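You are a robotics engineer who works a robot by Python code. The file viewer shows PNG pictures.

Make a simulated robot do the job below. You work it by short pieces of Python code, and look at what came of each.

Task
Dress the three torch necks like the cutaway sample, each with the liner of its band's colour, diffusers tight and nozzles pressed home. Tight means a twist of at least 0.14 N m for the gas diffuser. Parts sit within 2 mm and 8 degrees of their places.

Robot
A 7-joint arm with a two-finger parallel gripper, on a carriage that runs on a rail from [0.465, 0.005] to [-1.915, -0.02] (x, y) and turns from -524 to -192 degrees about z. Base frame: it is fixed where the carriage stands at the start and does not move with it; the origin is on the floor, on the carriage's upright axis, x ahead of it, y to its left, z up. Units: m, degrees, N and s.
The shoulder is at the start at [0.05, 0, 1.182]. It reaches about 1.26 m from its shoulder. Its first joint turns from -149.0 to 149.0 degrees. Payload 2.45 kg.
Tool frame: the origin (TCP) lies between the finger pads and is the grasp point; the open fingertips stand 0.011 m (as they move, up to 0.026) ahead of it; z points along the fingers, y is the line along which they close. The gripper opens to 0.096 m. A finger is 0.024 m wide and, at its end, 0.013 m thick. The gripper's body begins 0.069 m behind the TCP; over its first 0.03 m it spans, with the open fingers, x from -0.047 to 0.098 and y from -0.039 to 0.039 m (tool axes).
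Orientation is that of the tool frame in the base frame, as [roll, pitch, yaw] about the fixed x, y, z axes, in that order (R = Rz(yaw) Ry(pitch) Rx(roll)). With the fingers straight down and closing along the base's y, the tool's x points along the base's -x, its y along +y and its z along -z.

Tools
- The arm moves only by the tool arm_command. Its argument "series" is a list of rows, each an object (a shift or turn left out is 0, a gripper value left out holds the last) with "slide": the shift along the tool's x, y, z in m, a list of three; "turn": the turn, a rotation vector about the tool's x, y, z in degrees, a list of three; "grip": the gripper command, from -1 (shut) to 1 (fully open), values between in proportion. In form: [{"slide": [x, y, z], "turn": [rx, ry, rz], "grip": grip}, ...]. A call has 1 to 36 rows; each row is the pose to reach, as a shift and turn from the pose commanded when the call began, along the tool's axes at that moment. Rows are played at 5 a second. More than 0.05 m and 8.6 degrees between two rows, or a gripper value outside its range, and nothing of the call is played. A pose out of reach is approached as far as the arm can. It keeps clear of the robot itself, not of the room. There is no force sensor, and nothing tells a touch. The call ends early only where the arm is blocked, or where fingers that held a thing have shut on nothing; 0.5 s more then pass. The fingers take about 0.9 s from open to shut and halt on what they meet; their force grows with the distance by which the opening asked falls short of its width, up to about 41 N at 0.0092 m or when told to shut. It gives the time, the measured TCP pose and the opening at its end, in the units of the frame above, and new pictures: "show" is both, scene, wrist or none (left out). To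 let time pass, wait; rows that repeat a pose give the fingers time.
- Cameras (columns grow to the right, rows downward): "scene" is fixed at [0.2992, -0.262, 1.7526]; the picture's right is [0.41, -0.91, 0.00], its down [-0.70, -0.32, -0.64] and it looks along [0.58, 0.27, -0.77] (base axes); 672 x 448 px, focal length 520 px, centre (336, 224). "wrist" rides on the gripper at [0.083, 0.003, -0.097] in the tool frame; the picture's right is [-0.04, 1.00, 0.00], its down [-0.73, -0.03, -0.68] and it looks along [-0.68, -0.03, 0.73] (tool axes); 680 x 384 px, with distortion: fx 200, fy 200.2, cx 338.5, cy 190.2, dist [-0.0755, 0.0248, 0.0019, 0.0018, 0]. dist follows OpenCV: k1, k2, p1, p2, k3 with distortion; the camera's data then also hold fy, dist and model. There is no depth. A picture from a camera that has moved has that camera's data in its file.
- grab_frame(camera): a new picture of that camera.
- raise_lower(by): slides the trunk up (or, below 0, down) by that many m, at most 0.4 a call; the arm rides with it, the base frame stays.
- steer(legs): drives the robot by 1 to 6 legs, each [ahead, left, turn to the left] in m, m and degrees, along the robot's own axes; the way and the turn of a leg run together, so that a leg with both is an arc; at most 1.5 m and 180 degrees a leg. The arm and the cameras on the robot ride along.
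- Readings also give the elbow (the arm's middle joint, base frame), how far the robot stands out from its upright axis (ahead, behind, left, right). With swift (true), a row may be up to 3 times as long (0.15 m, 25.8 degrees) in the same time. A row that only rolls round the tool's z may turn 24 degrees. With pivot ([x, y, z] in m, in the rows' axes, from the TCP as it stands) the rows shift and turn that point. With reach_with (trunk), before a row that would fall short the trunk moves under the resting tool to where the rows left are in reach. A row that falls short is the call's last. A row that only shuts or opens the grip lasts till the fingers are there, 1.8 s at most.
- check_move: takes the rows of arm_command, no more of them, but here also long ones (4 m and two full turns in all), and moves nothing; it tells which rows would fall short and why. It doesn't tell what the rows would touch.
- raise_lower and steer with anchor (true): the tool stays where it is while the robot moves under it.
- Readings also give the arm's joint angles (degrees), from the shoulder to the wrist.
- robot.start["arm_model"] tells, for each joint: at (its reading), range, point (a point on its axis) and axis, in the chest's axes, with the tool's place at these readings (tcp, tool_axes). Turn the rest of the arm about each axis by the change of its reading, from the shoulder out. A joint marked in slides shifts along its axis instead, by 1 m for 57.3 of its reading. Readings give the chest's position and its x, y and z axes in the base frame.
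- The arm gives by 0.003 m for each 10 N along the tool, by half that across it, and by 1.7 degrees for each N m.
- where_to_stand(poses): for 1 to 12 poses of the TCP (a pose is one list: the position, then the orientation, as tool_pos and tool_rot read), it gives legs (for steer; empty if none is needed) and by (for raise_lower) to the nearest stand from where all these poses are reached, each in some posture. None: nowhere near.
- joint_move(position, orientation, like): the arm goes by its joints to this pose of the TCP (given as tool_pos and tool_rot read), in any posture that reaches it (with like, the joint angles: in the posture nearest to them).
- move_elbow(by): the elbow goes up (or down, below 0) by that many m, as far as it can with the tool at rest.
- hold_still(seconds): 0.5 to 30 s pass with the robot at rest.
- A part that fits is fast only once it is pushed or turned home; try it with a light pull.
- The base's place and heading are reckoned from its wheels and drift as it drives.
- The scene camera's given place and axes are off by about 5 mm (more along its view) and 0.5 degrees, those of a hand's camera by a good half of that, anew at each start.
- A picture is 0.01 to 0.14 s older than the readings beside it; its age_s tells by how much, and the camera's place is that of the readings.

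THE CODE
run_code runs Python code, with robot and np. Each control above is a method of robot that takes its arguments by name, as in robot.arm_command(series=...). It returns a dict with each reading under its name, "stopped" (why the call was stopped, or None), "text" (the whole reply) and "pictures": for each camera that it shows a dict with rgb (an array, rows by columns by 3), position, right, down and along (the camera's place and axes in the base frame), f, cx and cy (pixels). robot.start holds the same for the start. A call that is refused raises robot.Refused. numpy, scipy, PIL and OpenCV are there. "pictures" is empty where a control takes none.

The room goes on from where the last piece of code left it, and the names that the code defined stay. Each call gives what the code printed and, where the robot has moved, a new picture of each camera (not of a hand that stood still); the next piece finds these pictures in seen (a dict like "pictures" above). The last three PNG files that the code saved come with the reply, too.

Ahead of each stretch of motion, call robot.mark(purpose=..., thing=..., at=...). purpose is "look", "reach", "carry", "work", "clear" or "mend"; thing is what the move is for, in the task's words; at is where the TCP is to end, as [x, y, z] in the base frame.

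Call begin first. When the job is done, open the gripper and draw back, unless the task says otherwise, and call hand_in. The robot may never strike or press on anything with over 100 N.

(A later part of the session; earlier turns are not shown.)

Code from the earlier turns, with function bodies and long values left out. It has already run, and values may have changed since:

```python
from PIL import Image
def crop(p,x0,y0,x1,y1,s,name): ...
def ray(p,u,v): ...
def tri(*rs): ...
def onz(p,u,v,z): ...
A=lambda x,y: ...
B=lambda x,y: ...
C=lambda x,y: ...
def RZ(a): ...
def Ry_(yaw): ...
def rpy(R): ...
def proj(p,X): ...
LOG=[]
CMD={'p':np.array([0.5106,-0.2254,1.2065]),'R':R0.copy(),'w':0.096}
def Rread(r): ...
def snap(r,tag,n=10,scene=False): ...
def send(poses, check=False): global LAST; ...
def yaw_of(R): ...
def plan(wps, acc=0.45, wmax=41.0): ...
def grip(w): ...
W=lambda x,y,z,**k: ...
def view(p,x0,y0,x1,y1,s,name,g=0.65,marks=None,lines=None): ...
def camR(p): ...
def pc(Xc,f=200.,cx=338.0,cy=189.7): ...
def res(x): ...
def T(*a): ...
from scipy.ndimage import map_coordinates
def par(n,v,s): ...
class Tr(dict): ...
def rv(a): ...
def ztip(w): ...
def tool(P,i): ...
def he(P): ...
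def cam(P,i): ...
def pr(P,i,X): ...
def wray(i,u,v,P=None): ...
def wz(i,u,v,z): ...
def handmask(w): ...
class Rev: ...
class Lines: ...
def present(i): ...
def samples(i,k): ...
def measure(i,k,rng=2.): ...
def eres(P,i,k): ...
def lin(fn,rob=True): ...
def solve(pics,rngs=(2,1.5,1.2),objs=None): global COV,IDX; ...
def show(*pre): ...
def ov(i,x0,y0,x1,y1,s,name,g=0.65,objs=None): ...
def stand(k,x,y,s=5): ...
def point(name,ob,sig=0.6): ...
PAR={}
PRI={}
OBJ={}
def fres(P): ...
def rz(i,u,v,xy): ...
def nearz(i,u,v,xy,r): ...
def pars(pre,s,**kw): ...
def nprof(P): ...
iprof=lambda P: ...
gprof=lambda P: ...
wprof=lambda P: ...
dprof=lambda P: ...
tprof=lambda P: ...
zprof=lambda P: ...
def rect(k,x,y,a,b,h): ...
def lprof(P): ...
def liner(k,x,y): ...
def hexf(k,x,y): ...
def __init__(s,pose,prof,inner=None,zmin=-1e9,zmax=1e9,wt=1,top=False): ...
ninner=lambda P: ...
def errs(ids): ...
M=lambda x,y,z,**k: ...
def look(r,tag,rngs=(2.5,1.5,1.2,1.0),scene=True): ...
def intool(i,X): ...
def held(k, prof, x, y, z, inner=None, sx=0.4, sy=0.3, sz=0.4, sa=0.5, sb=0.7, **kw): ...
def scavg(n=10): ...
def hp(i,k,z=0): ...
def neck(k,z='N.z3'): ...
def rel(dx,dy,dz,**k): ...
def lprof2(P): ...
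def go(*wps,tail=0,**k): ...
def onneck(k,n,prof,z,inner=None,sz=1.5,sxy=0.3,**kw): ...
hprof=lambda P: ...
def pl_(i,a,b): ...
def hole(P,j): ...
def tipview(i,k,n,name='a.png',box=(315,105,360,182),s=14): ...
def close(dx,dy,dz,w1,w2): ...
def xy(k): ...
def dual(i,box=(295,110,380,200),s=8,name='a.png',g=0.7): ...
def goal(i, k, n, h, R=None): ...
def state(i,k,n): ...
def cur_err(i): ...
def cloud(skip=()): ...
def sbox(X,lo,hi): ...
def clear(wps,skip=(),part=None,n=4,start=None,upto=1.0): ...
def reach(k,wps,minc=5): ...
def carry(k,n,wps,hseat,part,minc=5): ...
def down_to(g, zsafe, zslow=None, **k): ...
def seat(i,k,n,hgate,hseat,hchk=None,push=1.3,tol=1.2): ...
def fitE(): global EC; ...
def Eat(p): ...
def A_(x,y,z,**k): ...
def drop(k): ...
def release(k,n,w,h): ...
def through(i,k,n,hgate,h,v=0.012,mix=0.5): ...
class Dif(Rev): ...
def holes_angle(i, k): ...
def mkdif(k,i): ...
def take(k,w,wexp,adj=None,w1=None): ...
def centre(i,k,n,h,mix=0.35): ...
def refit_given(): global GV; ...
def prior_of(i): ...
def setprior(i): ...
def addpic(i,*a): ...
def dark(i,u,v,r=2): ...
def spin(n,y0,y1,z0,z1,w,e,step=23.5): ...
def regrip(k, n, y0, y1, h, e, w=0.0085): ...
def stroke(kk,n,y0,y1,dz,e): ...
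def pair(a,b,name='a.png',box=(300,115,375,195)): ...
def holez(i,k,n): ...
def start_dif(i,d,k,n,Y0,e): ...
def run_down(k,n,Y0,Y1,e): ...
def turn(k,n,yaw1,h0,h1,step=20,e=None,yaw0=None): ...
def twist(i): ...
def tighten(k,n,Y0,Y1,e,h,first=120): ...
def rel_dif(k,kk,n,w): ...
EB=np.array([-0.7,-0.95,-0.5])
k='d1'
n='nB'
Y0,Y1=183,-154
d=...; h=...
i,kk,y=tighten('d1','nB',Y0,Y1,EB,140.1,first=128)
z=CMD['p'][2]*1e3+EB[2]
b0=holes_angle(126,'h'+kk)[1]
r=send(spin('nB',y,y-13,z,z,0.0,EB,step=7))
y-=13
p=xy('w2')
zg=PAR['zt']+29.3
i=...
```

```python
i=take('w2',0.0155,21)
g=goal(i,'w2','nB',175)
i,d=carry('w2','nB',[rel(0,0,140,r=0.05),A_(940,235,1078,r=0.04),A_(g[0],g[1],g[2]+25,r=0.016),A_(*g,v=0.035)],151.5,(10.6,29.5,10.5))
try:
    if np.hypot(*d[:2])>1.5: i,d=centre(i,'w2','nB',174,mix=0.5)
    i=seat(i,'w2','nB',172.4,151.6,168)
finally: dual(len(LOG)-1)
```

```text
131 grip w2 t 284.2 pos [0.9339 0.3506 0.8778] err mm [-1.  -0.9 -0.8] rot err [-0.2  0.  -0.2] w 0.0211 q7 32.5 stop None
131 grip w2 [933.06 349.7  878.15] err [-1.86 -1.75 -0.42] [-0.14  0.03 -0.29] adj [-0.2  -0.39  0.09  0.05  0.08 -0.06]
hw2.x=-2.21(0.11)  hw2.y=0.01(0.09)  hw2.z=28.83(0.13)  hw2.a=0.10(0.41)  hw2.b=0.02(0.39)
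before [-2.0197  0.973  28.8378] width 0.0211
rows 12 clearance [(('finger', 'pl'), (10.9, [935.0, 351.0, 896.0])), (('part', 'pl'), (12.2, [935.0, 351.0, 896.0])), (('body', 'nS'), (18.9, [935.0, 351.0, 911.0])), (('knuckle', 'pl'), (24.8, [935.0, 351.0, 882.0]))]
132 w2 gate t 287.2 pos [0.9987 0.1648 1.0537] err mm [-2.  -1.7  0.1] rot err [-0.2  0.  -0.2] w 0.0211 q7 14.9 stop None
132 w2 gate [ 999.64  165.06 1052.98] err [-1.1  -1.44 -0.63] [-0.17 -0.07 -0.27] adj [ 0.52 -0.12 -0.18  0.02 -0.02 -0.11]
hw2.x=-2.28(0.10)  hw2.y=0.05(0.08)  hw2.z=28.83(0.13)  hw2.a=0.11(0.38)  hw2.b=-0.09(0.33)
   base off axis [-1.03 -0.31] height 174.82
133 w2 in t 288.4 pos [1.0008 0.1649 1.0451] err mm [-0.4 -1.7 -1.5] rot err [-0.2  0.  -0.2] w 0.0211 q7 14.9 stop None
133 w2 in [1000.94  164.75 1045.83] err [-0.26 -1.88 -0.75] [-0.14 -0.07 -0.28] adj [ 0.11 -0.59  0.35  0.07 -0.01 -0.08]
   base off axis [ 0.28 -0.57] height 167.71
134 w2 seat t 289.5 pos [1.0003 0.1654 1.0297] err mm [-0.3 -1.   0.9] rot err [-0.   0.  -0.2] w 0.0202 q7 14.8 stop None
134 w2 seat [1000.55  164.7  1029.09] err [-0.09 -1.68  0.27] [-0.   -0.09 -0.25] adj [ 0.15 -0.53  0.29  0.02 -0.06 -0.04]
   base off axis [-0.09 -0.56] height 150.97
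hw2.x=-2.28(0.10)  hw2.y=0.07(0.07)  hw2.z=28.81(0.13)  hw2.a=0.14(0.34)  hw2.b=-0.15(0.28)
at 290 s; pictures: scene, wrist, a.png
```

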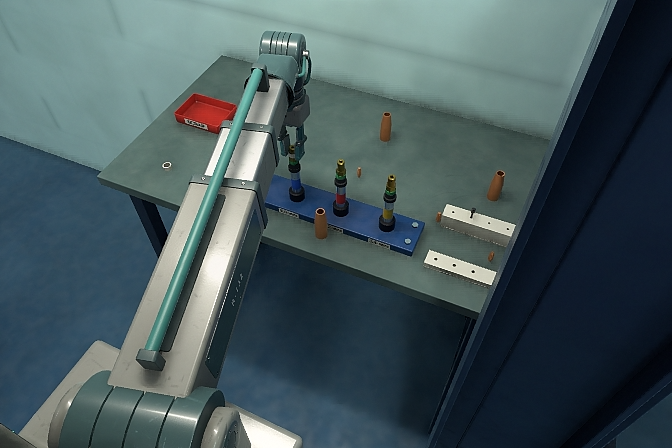

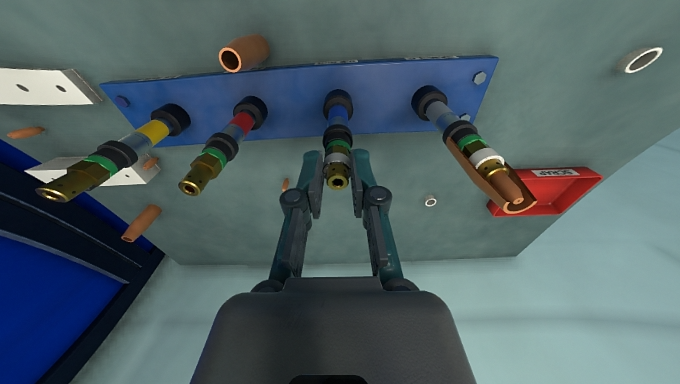

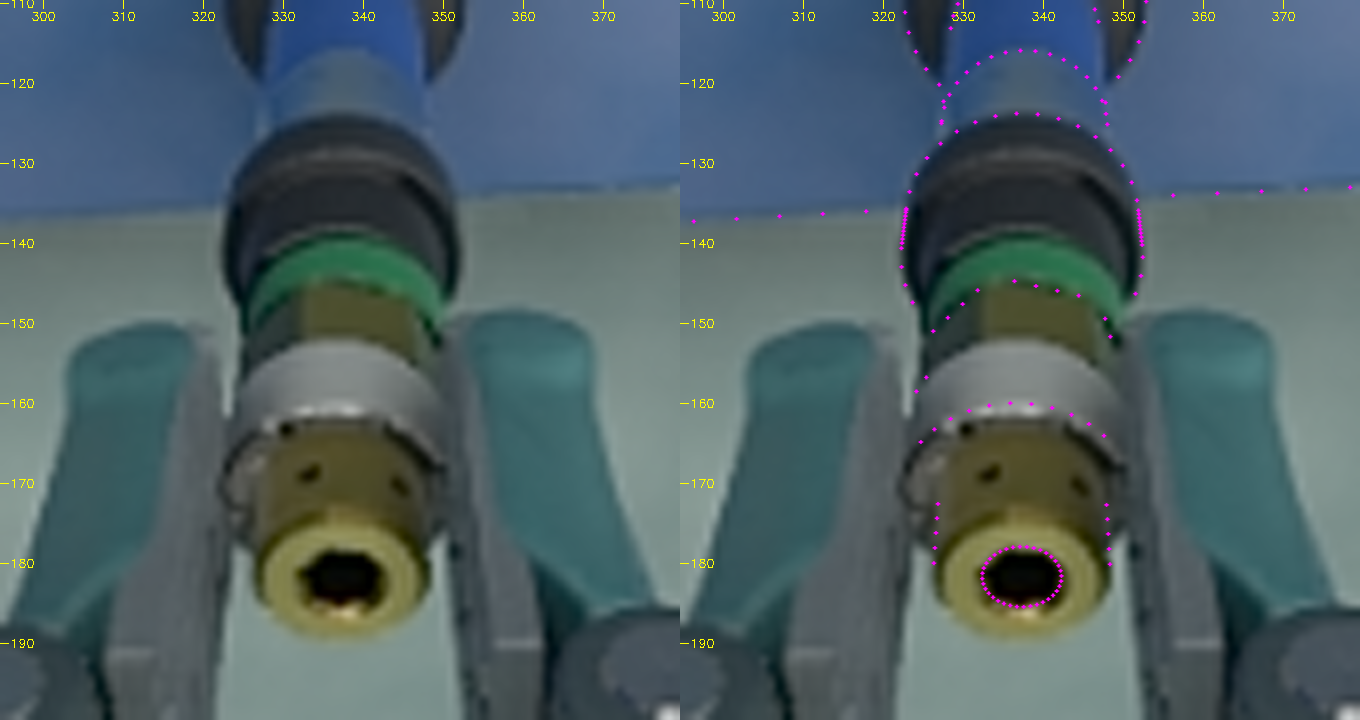

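```python
i=release('w2','nB',0.036,151.2);dual(i,name='b.png')
p=xy('w1');zg=PAR['zt']+29.6
i,X=reach('w1',[rel(0,0,40,r=0.012),A_(945,215,1066,r=0.04),A_(945,330,1030,r=0.05),A_(p[0],p[1],965,r=0.05),A_(p[0],p[1],zg+24,r=0.008),A_(p[0],p[1],zg,v=0.06)])
assert np.hypot(X[0],X[1])<3.5 and 27.5<X[2]<32
i=take('w1',0.0155,21)
g=goal(i,'w1','nR',175)
i,d=carry('w1','nR',[rel(0,0,100,r=0.06),A_(945,300,1060,r=0.05),A_(965,190,1080,r=0.05),A_(g[0],g[1],g[2]+25,r=0.016),A_(*g,v=0.035)],151.2,(10.6,30,10.5))
try:
    if np.hypot(*d[:2])>1.5: i,d=centre(i,'w1','nR',174,mix=0.5)
    i=seat(i,'w1','nR',172.4,151.3,168)
finally: dual(len(LOG)-1)
```

```text
135 rel w2 t 290.3 pos [1.0008 0.1643 1.0282] err mm [ 0.2 -2.1 -0.6] rot err [-0.   0.  -0.2] w 0.0358 q7 14.7 stop None
sw2.x=0.00(0.28)  sw2.y=-0.34(0.09)  sw2.z=151.20(1.50)
rows 15 clearance [(('finger', 'sw2'), (6.6, [1000.0, 166.0, 1032.0])), (('finger', 'sd1'), (8.2, [1000.0, 166.0, 1032.0])), (('finger', 'slB'), (12.9, [1000.0, 166.0, 1032.0])), (('finger', 'nB'), (13.8, [1000.0, 166.0, 1032.0]))]
136 at w1 t 293.9 pos [0.9722 0.512  0.879 ] err mm [-0.7 -2.4  0.2] rot err [-0.   0.  -0.2] w 0.0358 q7 41.0 stop None
136 at w1 [972.16 512.17 878.92] err [-0.7  -2.27  0.08] [-0.03 -0.01 -0.26] adj [ 0.18  0.3   0.09  0.01 -0.   -0.04]
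   part in tool [-1.18  1.56 29.59]
137 grip w1 t 295.1 pos [0.9723 0.5121 0.8788] err mm [-0.6 -2.3 -0. ] rot err [-0.   0.  -0.2] w 0.0205 q7 41.0 stop None
137 grip w1 [972.23 512.29 878.74] err [-0.64 -2.15 -0.1 ] [-0.02 -0.04 -0.25] adj [ 0.15  0.32  0.06  0.02 -0.03 -0.04]
hw1.x=-1.37(0.21)  hw1.y=0.01(0.09)  hw1.z=29.42(0.26)  hw1.a=-0.13(0.42)  hw1.b=-0.37(0.38)
before [-1.0704  1.5018 29.3038] width 0.0205
rows 17 clearance [(('finger', 'nS'), (25.2, [954.0, 250.0, 1068.0])), (('part', 'sd1'), (29.3, [973.0, 164.0, 1078.0])), (('part', 'nS'), (29.5, [951.0, 271.0, 1064.0])), (('finger', 'sd1'), (29.7, [980.0, 137.0, 1079.0]))]
138 w1 gate t 299.1 pos [1.0025 0.0546 1.0525] err mm [-0.4 -1.9 -1.7] rot err [-0.   0.  -0.2] w 0.0205 q7 4.9 stop None
138 w1 gate [1002.37   54.3  1052.73] err [-0.51 -2.21 -1.51] [-0.04 -0.06 -0.24] adj [-0.02 -0.34 -0.   -0.02 -0.04 -0.1 ]
hw1.x=-1.38(0.18)  hw1.y=0.08(0.08)  hw1.z=29.40(0.24)  hw1.a=-0.18(0.38)  hw1.b=-0.46(0.32)
   base off axis [-0.33 -1.02] height 174.01
139 w1 in t 300.4 pos [1.0029 0.0537 1.0472] err mm [-0.1 -3.3 -0. ] rot err [-0.   0.  -0.2] w 0.0205 q7 5.0 stop None
139 w1 in [1003.11   54.8  1046.76] err [ 0.07 -2.18 -0.45] [-0.01 -0.08 -0.25] adj [ 0.49  0.86  0.61  0.05 -0.03 -0.08]
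   base off axis [ 0.41 -0.45] height 168.09
140 w1 seat t 301.4 pos [1.0034 0.0545 1.0288] err mm [ 0.5 -1.8 -0.3] rot err [-0.   0.  -0.2] w 0.0205 q7 5.0 stop None
140 w1 seat [1003.05   54.98 1029.6 ] err [ 0.17 -1.35  0.48] [-0.03 -0.1  -0.26] adj [-0.18  0.18  0.79  0.03 -0.03 -0.03]
   base off axis [ 0.36 -0.28] height 150.95
hw1.x=-1.36(0.17)  hw1.y=0.13(0.07)  hw1.z=29.33(0.23)  hw1.a=-0.24(0.35)  hw1.b=-0.69(0.26)
at 301 s; pictures: scene, wrist, b.png, a.png
```

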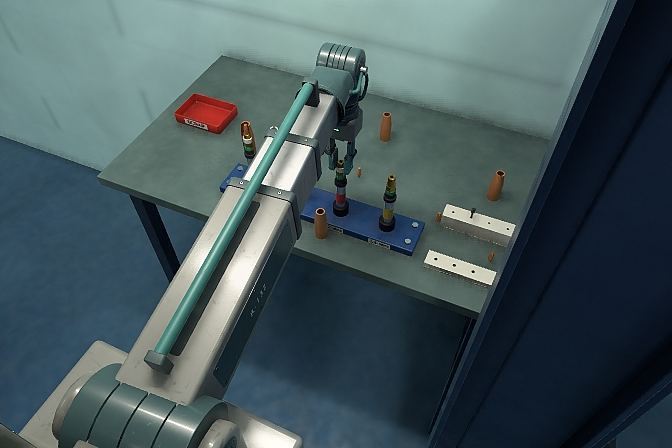

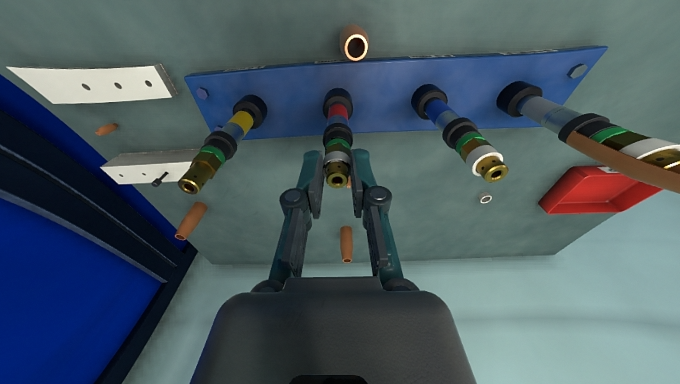

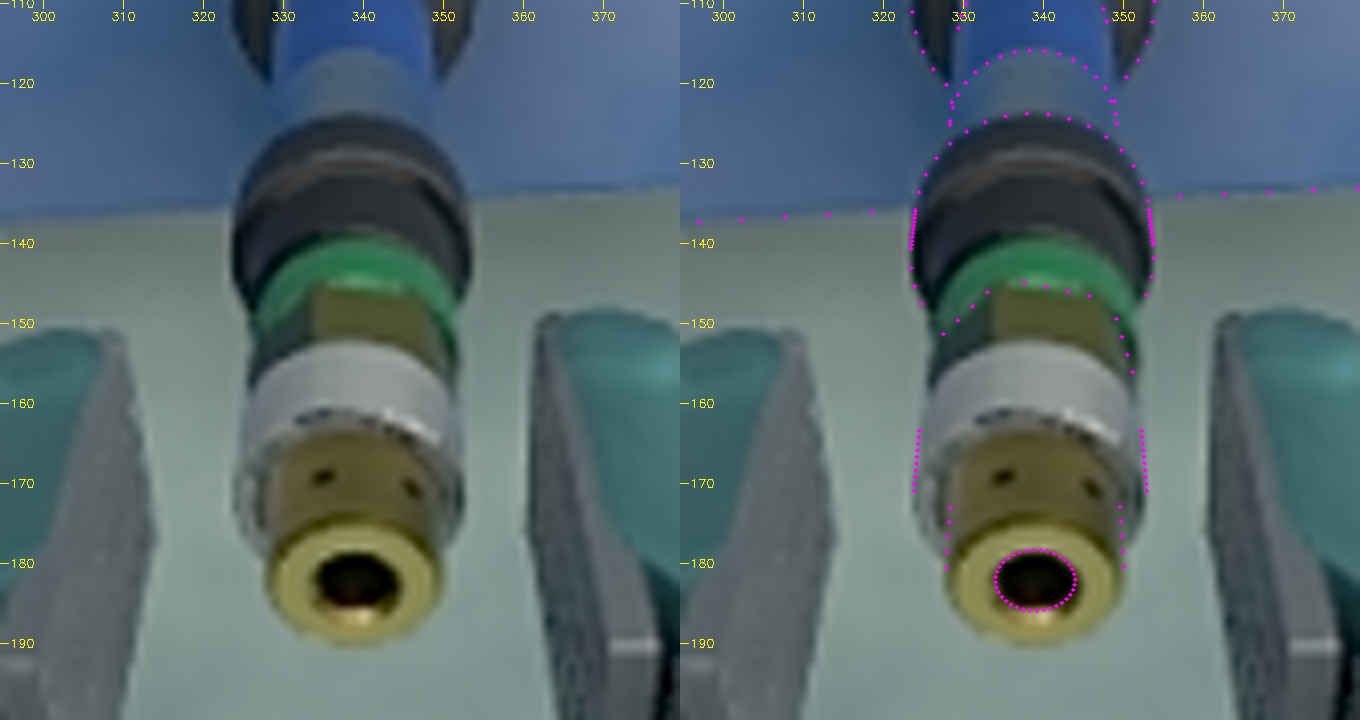

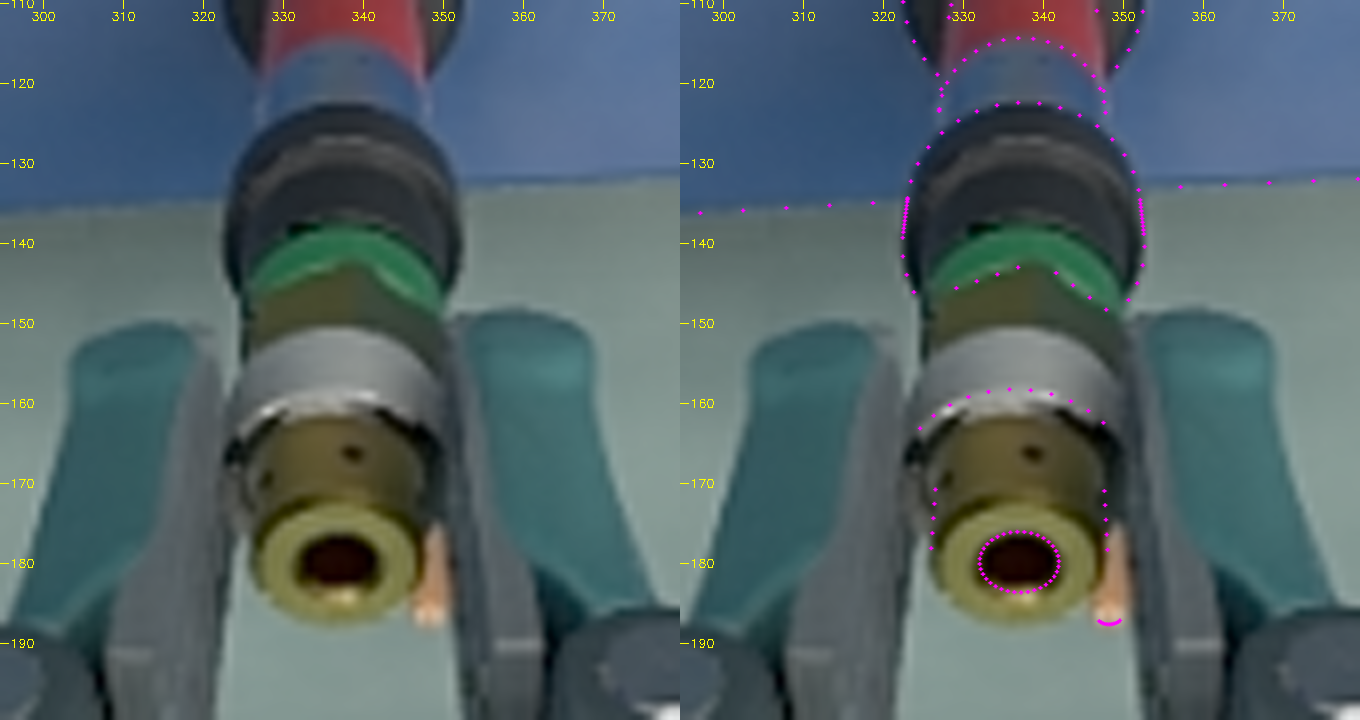

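```python
_fitE=fitE
def fitE():
    global EC
    ids,rs=_fitE();w=0.8**np.arange(len(ids))[::-1];EC[0]+=(w@rs)/(w.sum()+0.7);print('E0',EC[0]);return ids,rs
i=release('w1','nR',0.036,151.2);fitE()
p=xy('w3');zg=PAR['zt']+30.2
i,X=reach('w3',[rel(0,0,40,r=0.012),A_(1085,130,1062,r=0.05),A_(p[0],p[1],975,r=0.06),A_(p[0],p[1],zg+28,r=0.008),A_(p[0],p[1],zg,v=0.055)])
assert np.hypot(X[0],X[1])<3.5 and 27.5<X[2]<32.3
i=take('w3',0.0155,21)
g=goal(i,'w3','nY',175)
i,d=carry('w3','nY',[rel(0,0,100,r=0.06),A_(1090,110,1076,r=0.06),A_(g[0],g[1],g[2]+25,r=0.016),A_(*g,v=0.035)],151.2,(10.6,31,10.5))
try:
    if np.hypot(*d[:2])>1.5: i,d=centre(i,'w3','nY',174,mix=0.5)
    i=seat(i,'w3','nY',172.4,151.3,168)
finally: dual(len(LOG)-1)
i=release('w3','nY',0.032,151.2);fitE()
show('T.','t','blk','bl2')
tiles=[]
for k,js in(('t1',(68,94,26)),('t2',(5,4,80)),('t3',(5,26,80))):
    row=[]
    for j in js:
        u,v=pr(PAR,j,hp(j,k,15))[0];u=int(np.clip(u,22,658));v=int(np.clip(v,22,362));row.append(ov(j,u-22,v-22,u+22,v+22,9,None,g=0.6,objs=[k]))
    tiles.append(np.hstack(row))
Image.fromarray(np.vstack(tiles)).save('b.png')
```

```text
141 rel w1 t 301.9 pos [1.0024 0.0557 1.0274] err mm [-0.5 -0.6 -1.7] rot err [-0.   0.  -0.3] w 0.0354 q7 5.0 stop None
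sw1.x=0.08(0.26)  sw1.y=-0.35(0.08)  sw1.z=150.84(0.83)
[[-0.3124 -1.142  -0.5001]
 [ 0.5645  0.5931 -0.2969]
 [ 0.2787 -0.0473  0.0879]
 [ 0.3007 -0.43   -0.3959]] [0.7751 0.6397 0.6357]
E0 [-0.6934 -1.622  -0.638 ]
rows 15 clearance [(('finger', 'sw1'), (6.7, [1002.0, 56.0, 1032.0])), (('finger', 'sd2'), (8.5, [1002.0, 56.0, 1032.0])), (('finger', 'slR'), (12.8, [1002.0, 56.0, 1032.0])), (('finger', 'nR'), (14.1, [1002.0, 56.0, 1032.0]))]
142 at w3 t 305.7 pos [1.1996 0.3373 0.879 ] err mm [-1.6 -1.  -1. ] rot err [-0.   0.  -0.2] w 0.0354 q7 22.4 stop None
142 at w3 [1200.36  337.24  879.01] err [-0.83 -1.02 -1.03] [-0.02 -0.04 -0.24] adj [ 0.3  -0.25  0.06 -0.    0.01 -0.03]
   part in tool [-0.85  0.24 29.7 ]
143 grip w3 t 306.9 pos [1.1997 0.3373 0.8789] err mm [-1.5 -1.  -1.1] rot err [-0.   0.  -0.2] w 0.0209 q7 22.4 stop None
143 grip w3 [1200.58  336.91  878.72] err [-0.61 -1.35 -1.32] [-0.04 -0.03 -0.24] adj [ 0.42 -0.58 -0.19 -0.02  0.01 -0.02]
hw3.x=-1.02(0.23)  hw3.y=0.00(0.09)  hw3.z=29.40(0.29)  hw3.a=0.03(0.41)  hw3.b=-1.15(0.38)
before [-0.6342  0.5451 29.586 ] width 0.0209
rows 16 clearance [(('boom', 'nS'), (25.7, [1201.0, 338.0, 883.0]))]
144 w3 gate t 310.7 pos [ 1.0038 -0.0547  1.0535] err mm [-1.2 -1.8 -1. ] rot err [-0.   0.  -0.2] w 0.0209 q7 -5.1 stop None
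144 w3 gate [1004.21  -55.17 1053.25] err [-0.8  -2.28 -1.21] [-0.04 -0.12 -0.26] adj [-0.27 -0.29 -0.02  0.01 -0.05 -0.06]
hw3.x=-0.89(0.20)  hw3.y=0.06(0.08)  hw3.z=29.24(0.27)  hw3.a=-0.03(0.37)  hw3.b=-1.20(0.30)
   base off axis [-0.1  -0.55] height 174.69
145 w3 in t 311.8 pos [ 1.0036 -0.0539  1.0469] err mm [-1.5 -1.2 -0.4] rot err [-0.  -0.1 -0.2] w 0.0209 q7 -5.1 stop None
145 w3 in [1004.1   -54.4  1046.23] err [-1.02 -1.75 -1.06] [-0.04 -0.15 -0.26] adj [ 0.3  -0.6  -0.84  0.   -0.01 -0.09]
   base off axis [-0.2   0.25] height 167.69
146 w3 seat t 312.8 pos [ 1.0042 -0.055   1.0297] err mm [-0.9 -2.   0.5] rot err [ 0.2 -0.2 -0.2] w 0.0209 q7 -5.2 stop None
146 w3 seat [1004.61  -55.23 1029.65] err [-0.52 -2.19  0.4 ] [ 0.15 -0.12 -0.24] adj [ 0.37 -0.25  0.64  0.01  0.08 -0.09]
   base off axis [ 0.29 -0.5 ] height 151.13
hw3.x=-0.88(0.18)  hw3.y=0.08(0.07)  hw3.z=29.20(0.24)  hw3.a=0.10(0.33)  hw3.b=-1.39(0.26)
147 rel w3 t 313.6 pos [ 1.0036 -0.0554  1.0277] err mm [-1.5 -2.4 -1.5] rot err [ 0.2 -0.2 -0.2] w 0.0319 q7 -5.3 stop None
sw3.x=-0.01(0.26)  sw3.y=-0.42(0.09)  sw3.z=150.89(0.73)
[[-0.3358 -1.1736 -0.5199]
 [ 0.289   0.46   -0.4305]
 [ 0.2173 -0.0701  0.0617]
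 [ 0.2494 -0.4829 -0.4349]] [0.7779 0.6577 0.631 ]
E0 [-0.7551 -1.7183 -0.7626]
T.r0=2.67(0.05)  T.r1=4.96(0.03)  T.r2=2.80(0.02)  T.h0=7.69(0.15)  T.h1=21.15(0.25)  T.h=29.77(0.06)
t1.x=1138.75(0.06)  t1.y=66.96(0.06)  t2.x=1080.23(0.07)  t2.y=-150.92(0.07)  t3.x=1021.12(0.09)  t3.y=-284.35(0.10)
blk.x=1087.09(0.08)  blk.y=-238.74(0.08)  blk.a=17.98(0.01)  blk.b=80.12(0.03)  blk.h=39.70(0.03)  blk.r=0.60(0.02)
bl2.x=967.11(0.07)  bl2.y=-239.79(0.08)  bl2.a=17.99(0.01)  bl2.b=79.93(0.02)  bl2.h=15.87(0.04)  bl2.r=0.57(0.01)
at 314 s; pictures: scene, wrist, a.png, b.png
```

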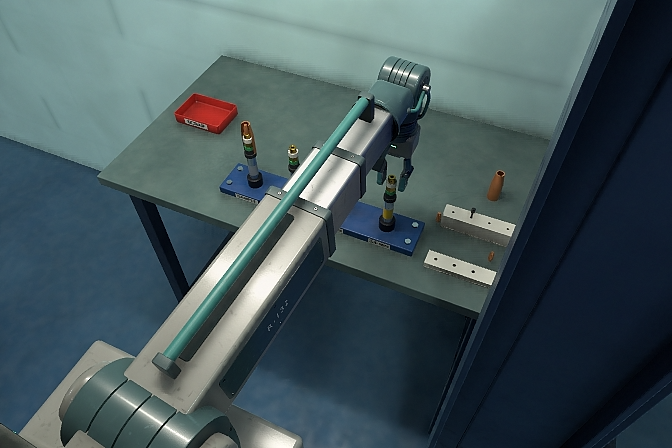

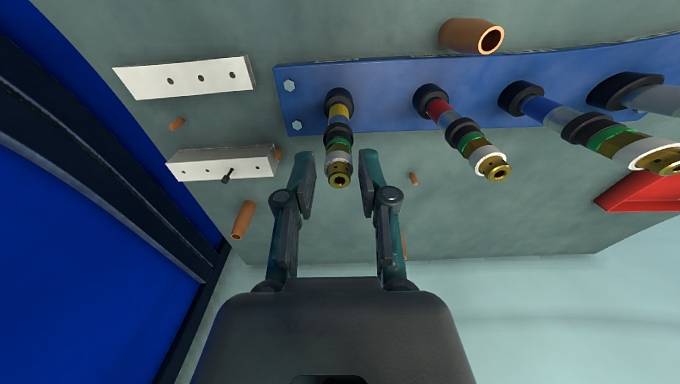

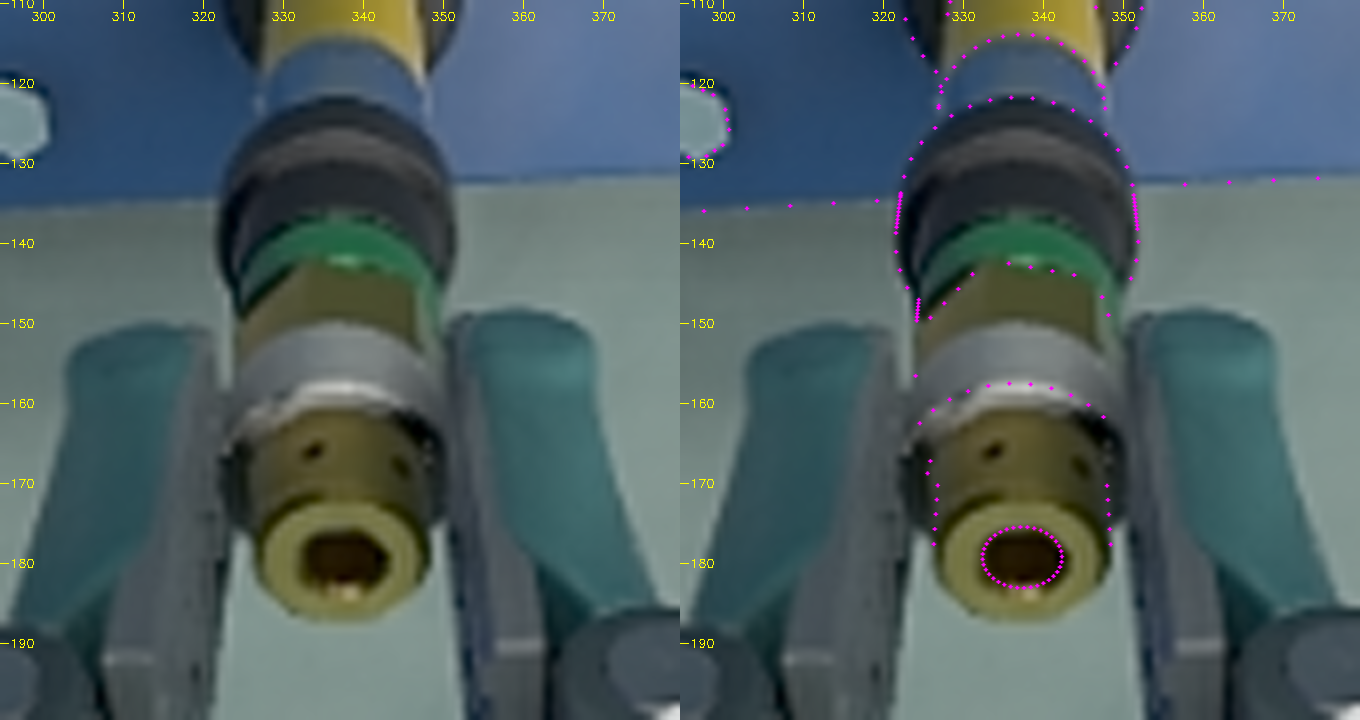

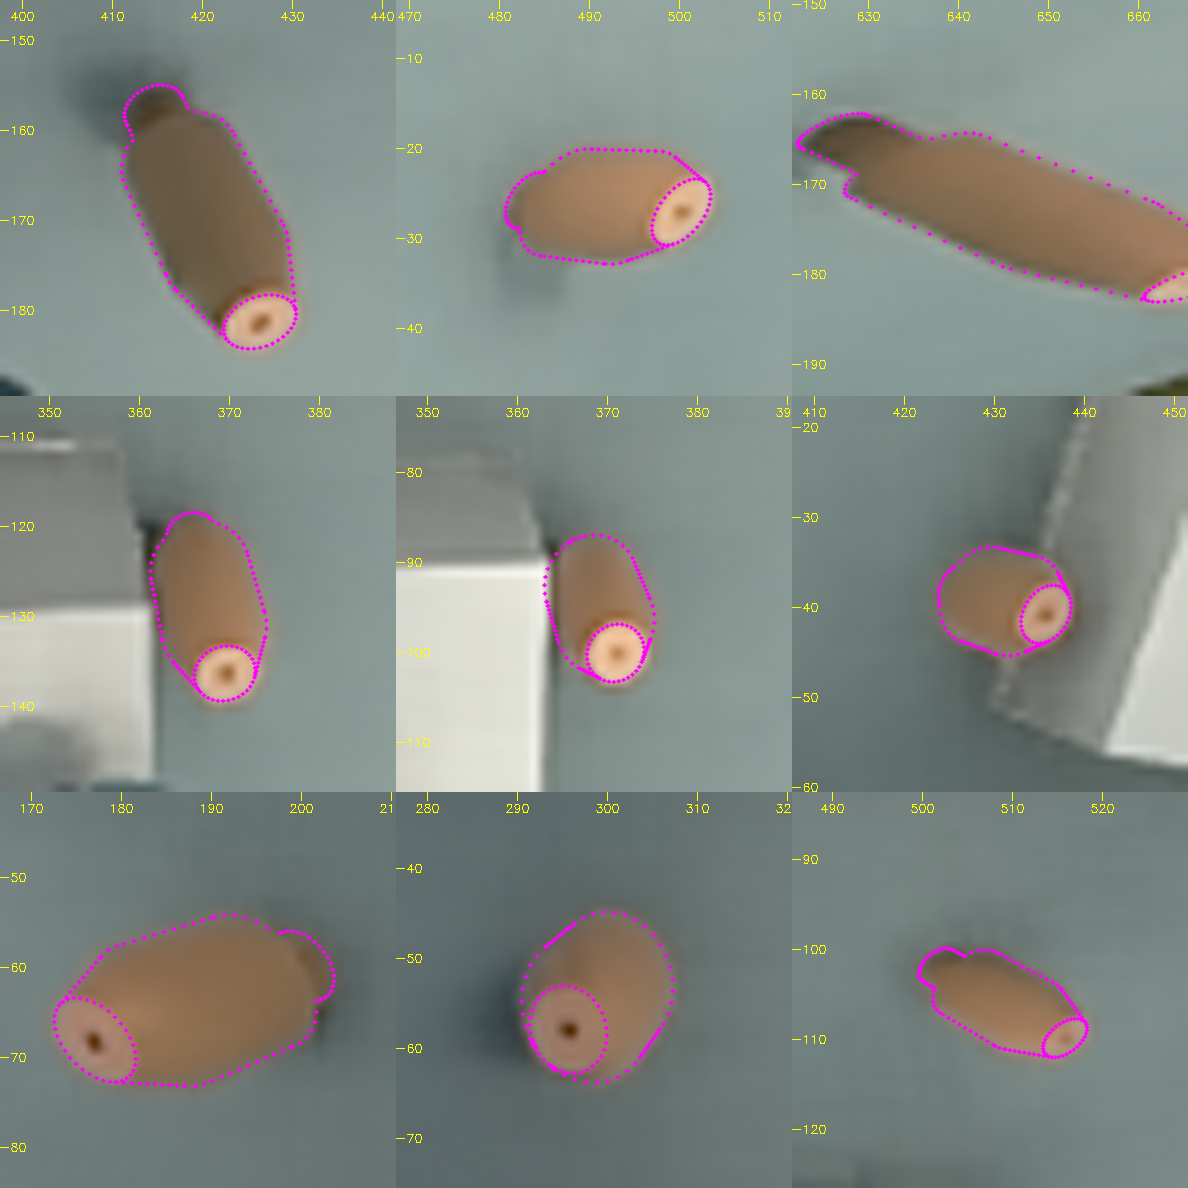

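```python
for k in('t1','t2','t3'):
    out=[]
    for j in range(2,len(LOG)):
        c=hp(j,k,PAR['T.h']);o,Rc=cam(PAR,j)
        if np.linalg.norm(c-o)>215 or (c-o)@Rc[:,2]<60: continue
        g=np.mgrid[-2.2:2.21:0.1,-2.2:2.21:0.1].reshape(2,-1).T;uv=pr(PAR,j,c+np.c_[g,0*g[:,0]])
        if uv.min()<3 or uv[:,0].max()>676 or uv[:,1].max()>380 or LOG[j]['mask'][int(uv[:,1].mean()),int(uv[:,0].mean())]: continue
        v=map_coordinates(LOG[j]['ycc'][0],[uv[:,1],uv[:,0]],order=1);rr=np.hypot(*g.T);b=np.median(v[(rr>1.5)&(rr<2.1)])
        out.append((j,round(float(np.sqrt(max((1-v[rr<1.5]/b).sum()*0.01,0)*4/np.pi)),2)))
    print(k,out)
p=xy('t3');zg=PAR['zt']+36.5
i,X=reach('t3',[rel(0,0,42,r=0.012),A_(1010,-125,1064,r=0.04),A_(p[0],p[1],985,w=0.025,r=0.06),A_(p[0],p[1],zg+40,w=0.024,r=0.008),A_(p[0],p[1],zg,v=0.06)])
dual(i)
```

```text
t1 [(68, 1.15), (69, 1.09)]
t2 [(4, 0.95), (5, 1.15), (6, 1.07), (26, 0.79), (27, 0.9)]
t3 [(4, 1.17), (5, 1.1), (6, 1.17), (19, 1.24), (20, 1.1), (26, 1.06), (27, 1.21)]
rows 13 clearance [(('finger', 'sw3'), (4.1, [1005.0, -54.0, 1037.0])), (('finger', 'sd3'), (6.3, [1005.0, -54.0, 1032.0])), (('finger', 'slY'), (10.8, [1005.0, -54.0, 1037.0])), (('finger', 'nY'), (11.9, [1005.0, -54.0, 1032.0]))]
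Traceback (most recent call last):
  File "code81", line 13, in <module>
    i,X=reach('t3',[rel(0,0,42,r=0.012),A_(1010,-125,1064,r=0.04),A_(p[0],p[1],985,w=0.025,r=0.06),A_(p[0],p[1],zg+40,w=0.024,r=0.008),A_(p[0],p[1],zg,v=0.06)])
        ~~~~~^^^^^^^^^^^^^^^^^^^^^^^^^^^^^^^^^^^^^^^^^^^^^^^^^^^^^^^^^^^^^^^^^^^^^^^^^^^^^^^^^^^^^^^^^^^^^^^^^^^^^^^^^^^^^^^^^^^^^^^^^^^^^^^^^^^^^^^^^^^^^^^^^^^
  File "code42", line 3, in reach
    c=clear(wps,skip=[k]);assert c>=minc,c
                                 ^^^^^^^
AssertionError: 4.1
at 314 s; pictures: none, as the robot has not moved
```

```python
i,X=reach('t3',[rel(0,0,42,r=0.012),A_(1010,-125,1064,r=0.04),A_(p[0],p[1],985,w=0.025,r=0.06),A_(p[0],p[1],zg+40,w=0.024,r=0.008),A_(p[0],p[1],zg,v=0.06)],minc=3.5)
dual(i)
```

```text
rows 13 clearance [(('finger', 'sw3'), (4.1, [1005.0, -54.0, 1037.0])), (('finger', 'sd3'), (6.3, [1005.0, -54.0, 1032.0])), (('finger', 'slY'), (10.8, [1005.0, -54.0, 1037.0])), (('finger', 'nY'), (11.9, [1005.0, -54.0, 1032.0]))]
148 at t3 t 316.9 pos [ 1.0193 -0.2835  0.8844] err mm [-3.1 -0.4 -2. ] rot err [ 0.2  0.1 -0.2] w 0.023 q7 -24.0 stop None
148 at t3 [1020.61 -283.91  885.46] err [-1.78 -0.8  -0.96] [ 0.15  0.24 -0.21] adj [ 0.98 -0.26  1.02  0.01  0.06 -0.04]
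   part in tool [-0.63 -0.52 36.16]
at 317 s; pictures: scene, wrist, a.png
```

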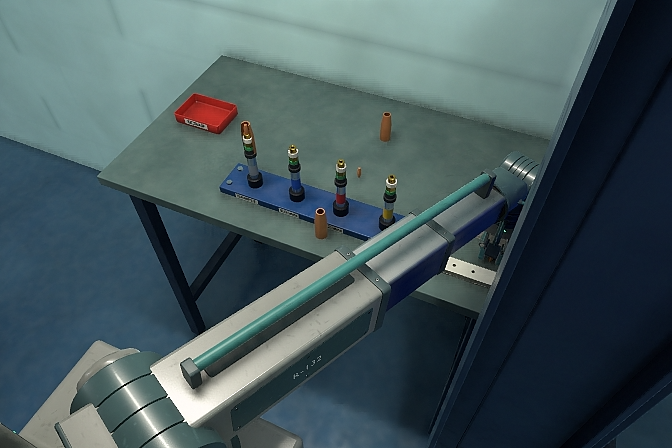

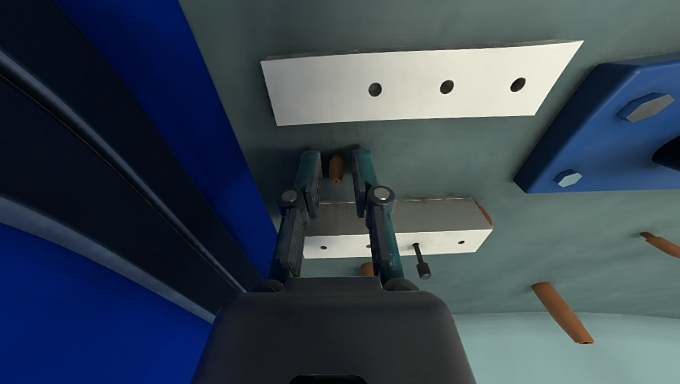

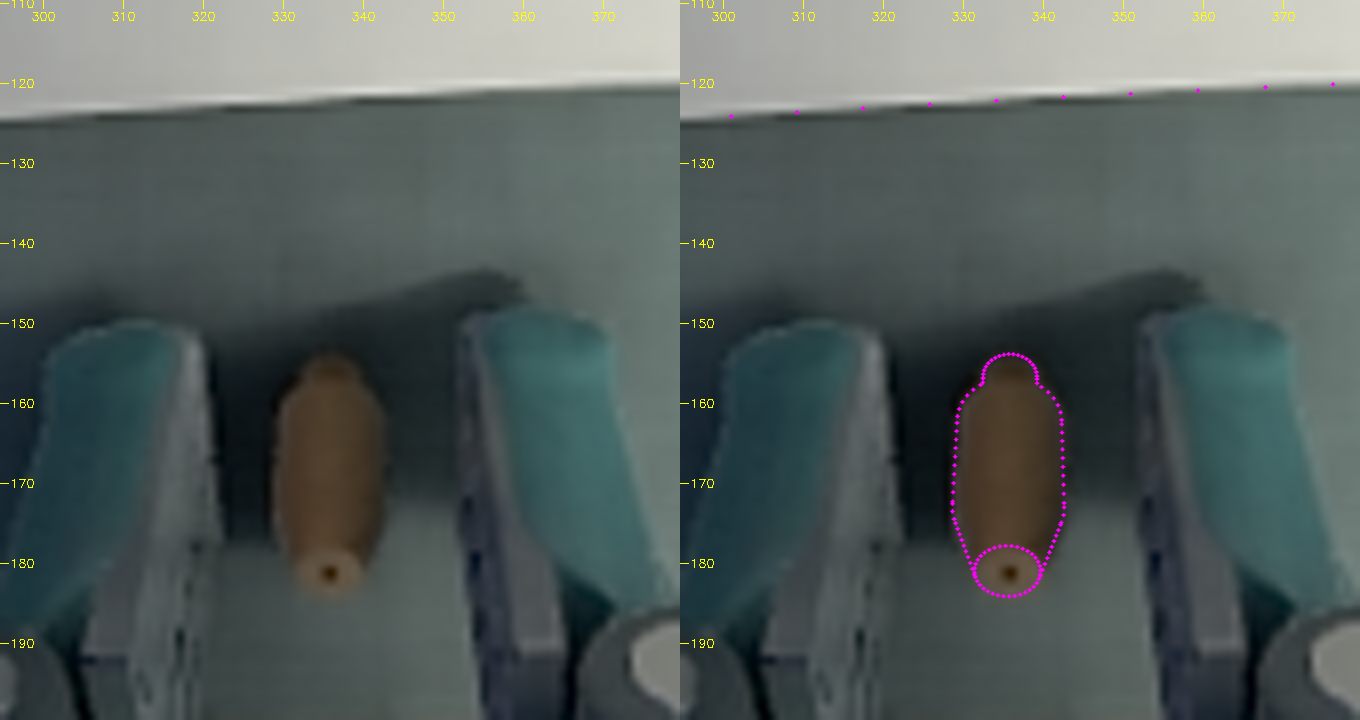

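```python
for k in('t1','t2','t3'): OBJ[k].wt=1
i=take('t3',0.003,10);PRI['ht3.b']=(0,2);dual(i,name='b.png')
g=goal(i,'t3','nY',175,R=Ry_(-35))
i,d=carry('t3','nY',[rel(0,0,120,yaw=-5,r=0.06),A_(1010,-120,1082,yaw=-27,r=0.04),A_(g[0],g[1],g[2]+25,yaw=-35,r=0.016),A_(*g,v=0.035)],165.5,(5,37,5))
dual(i);show('sd')
```

```text
149 grip t3 t 317.6 pos [ 1.0193 -0.2835  0.8843] err mm [-3.1 -0.4 -2.1] rot err [ 0.2  0.1 -0.2] w 0.0102 q7 -24.0 stop None
149 grip t3 [1020.63 -283.93  885.34] err [-1.76 -0.82 -1.08] [ 0.15  0.25 -0.2 ] adj [ 1.   -0.28  1.    0.01  0.08 -0.04]
ht3.x=-0.34(0.33)  ht3.y=0.10(0.19)  ht3.z=36.04(0.13)  ht3.a=0.13(0.38)  ht3.b=0.34(0.58)
before [-0.6146 -0.4917 36.0448] width 0.0102
rows 12 clearance [(('finger', 'bl2'), (24.2, [1022.0, -284.0, 890.0]))]
150 t3 gate t 320.6 pos [ 1.005  -0.0535  1.061 ] err mm [-0.7 -0.8 -0.2] rot err [ 0.22 -0.03 -0.2 ] w 0.0102 q7 29.8 stop None
150 t3 gate [1005.19  -54.23 1061.29] err [-0.52 -1.55  0.07] [ 0.19 -0.13 -0.19] adj [ 0.45 -0.53  0.77  0.03 -0.08 -0.05]
ht3.x=-0.58(0.19)  ht3.y=0.08(0.12)  ht3.z=36.04(0.13)  ht3.a=0.18(0.28)  ht3.b=0.02(0.51)
   base off axis [0.56 0.2 ] height 175.96
sd3.x=-0.09(0.02)  sd3.y=0.18(0.02)  sd3.z=139.48(0.05)  sd3.ang=15.94(0.50)  sd2.x=0.02(0.02)  sd2.y=0.12(0.02)  sd2.z=139.40(0.05)  sd2.ang=48.16(0.54)  sd1.x=0.07(0.05)  sd1.y=0.08(0.04)  sd1.z=139.19(0.07)  sd1.ang=14.96(0.94)
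at 321 s; pictures: scene, wrist, b.png, a.png
```

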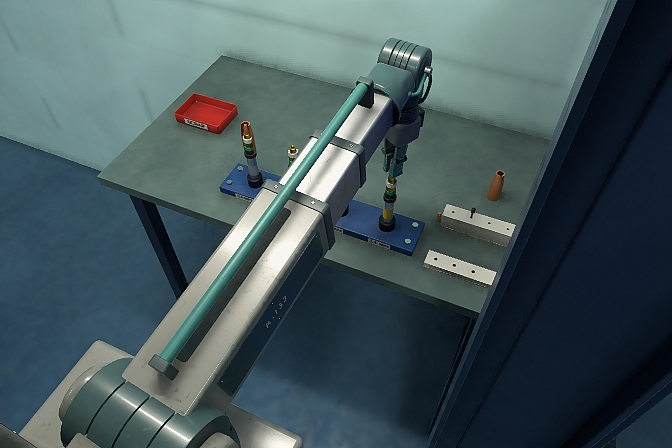

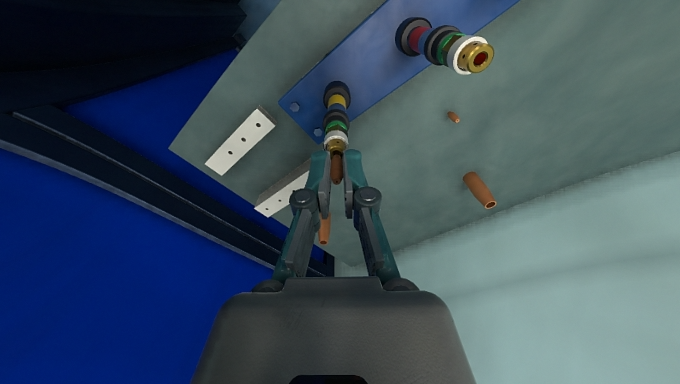

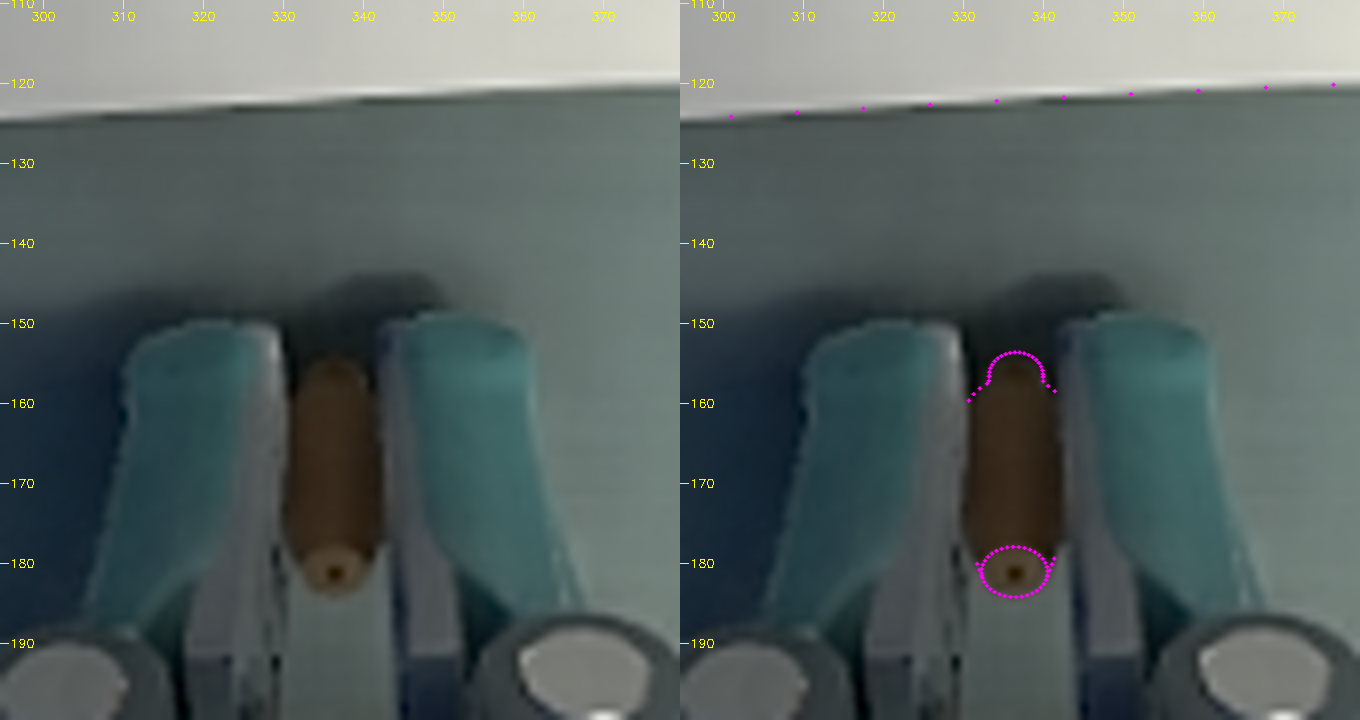

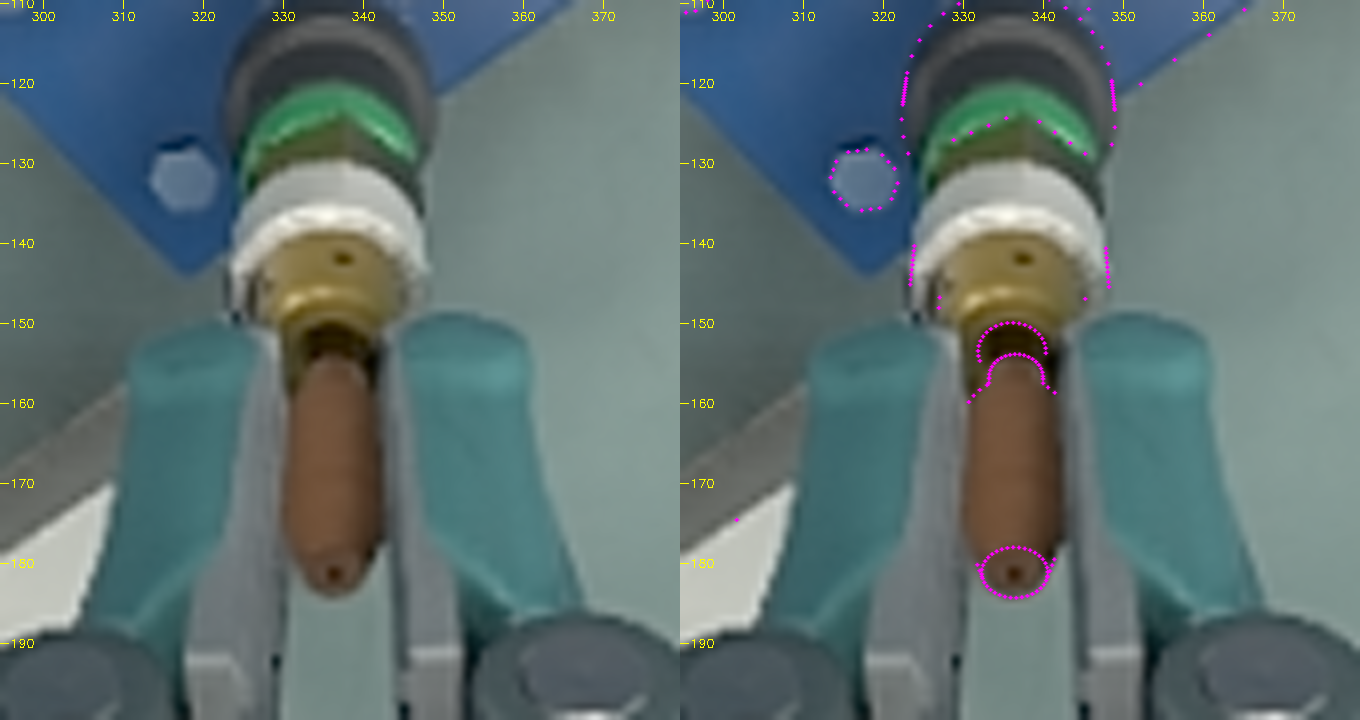

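```python
try: i=seat(i,'t3','nY',172.4,165.4,168,push=2)
finally: dual(len(LOG)-1)
```

```text
151 t3 in t 321.6 pos [ 1.0043 -0.055   1.0571] err mm [-1.  -2.2  2.9] rot err [ 0.25 -0.17 -0.  ] w 0.0102 q7 29.7 stop None
151 t3 in [1004.12  -54.72 1056.55] err [-1.19 -1.95  2.35] [ 0.21 -0.18 -0.16] adj [-0.09 -0.51  0.18 -0.03  0.01 -0.13]
   base off axis [-0.48 -0.28] height 171.21
Traceback (most recent call last):
  File "code84", line 2, in <module>
    try: i=seat(i,'t3','nY',172.4,165.4,168,push=2)
           ~~~~^^^^^^^^^^^^^^^^^^^^^^^^^^^^^^^^^^^^
  File "code43", line 4, in seat
    i,d=through(i,k,n,hgate,hchk);assert d[2]<hgate-2.5,'blocked at gate'
                                         ^^^^^^^^^^^^^^
AssertionError: blocked at gate
at 322 s; pictures: scene, wrist, a.png
```

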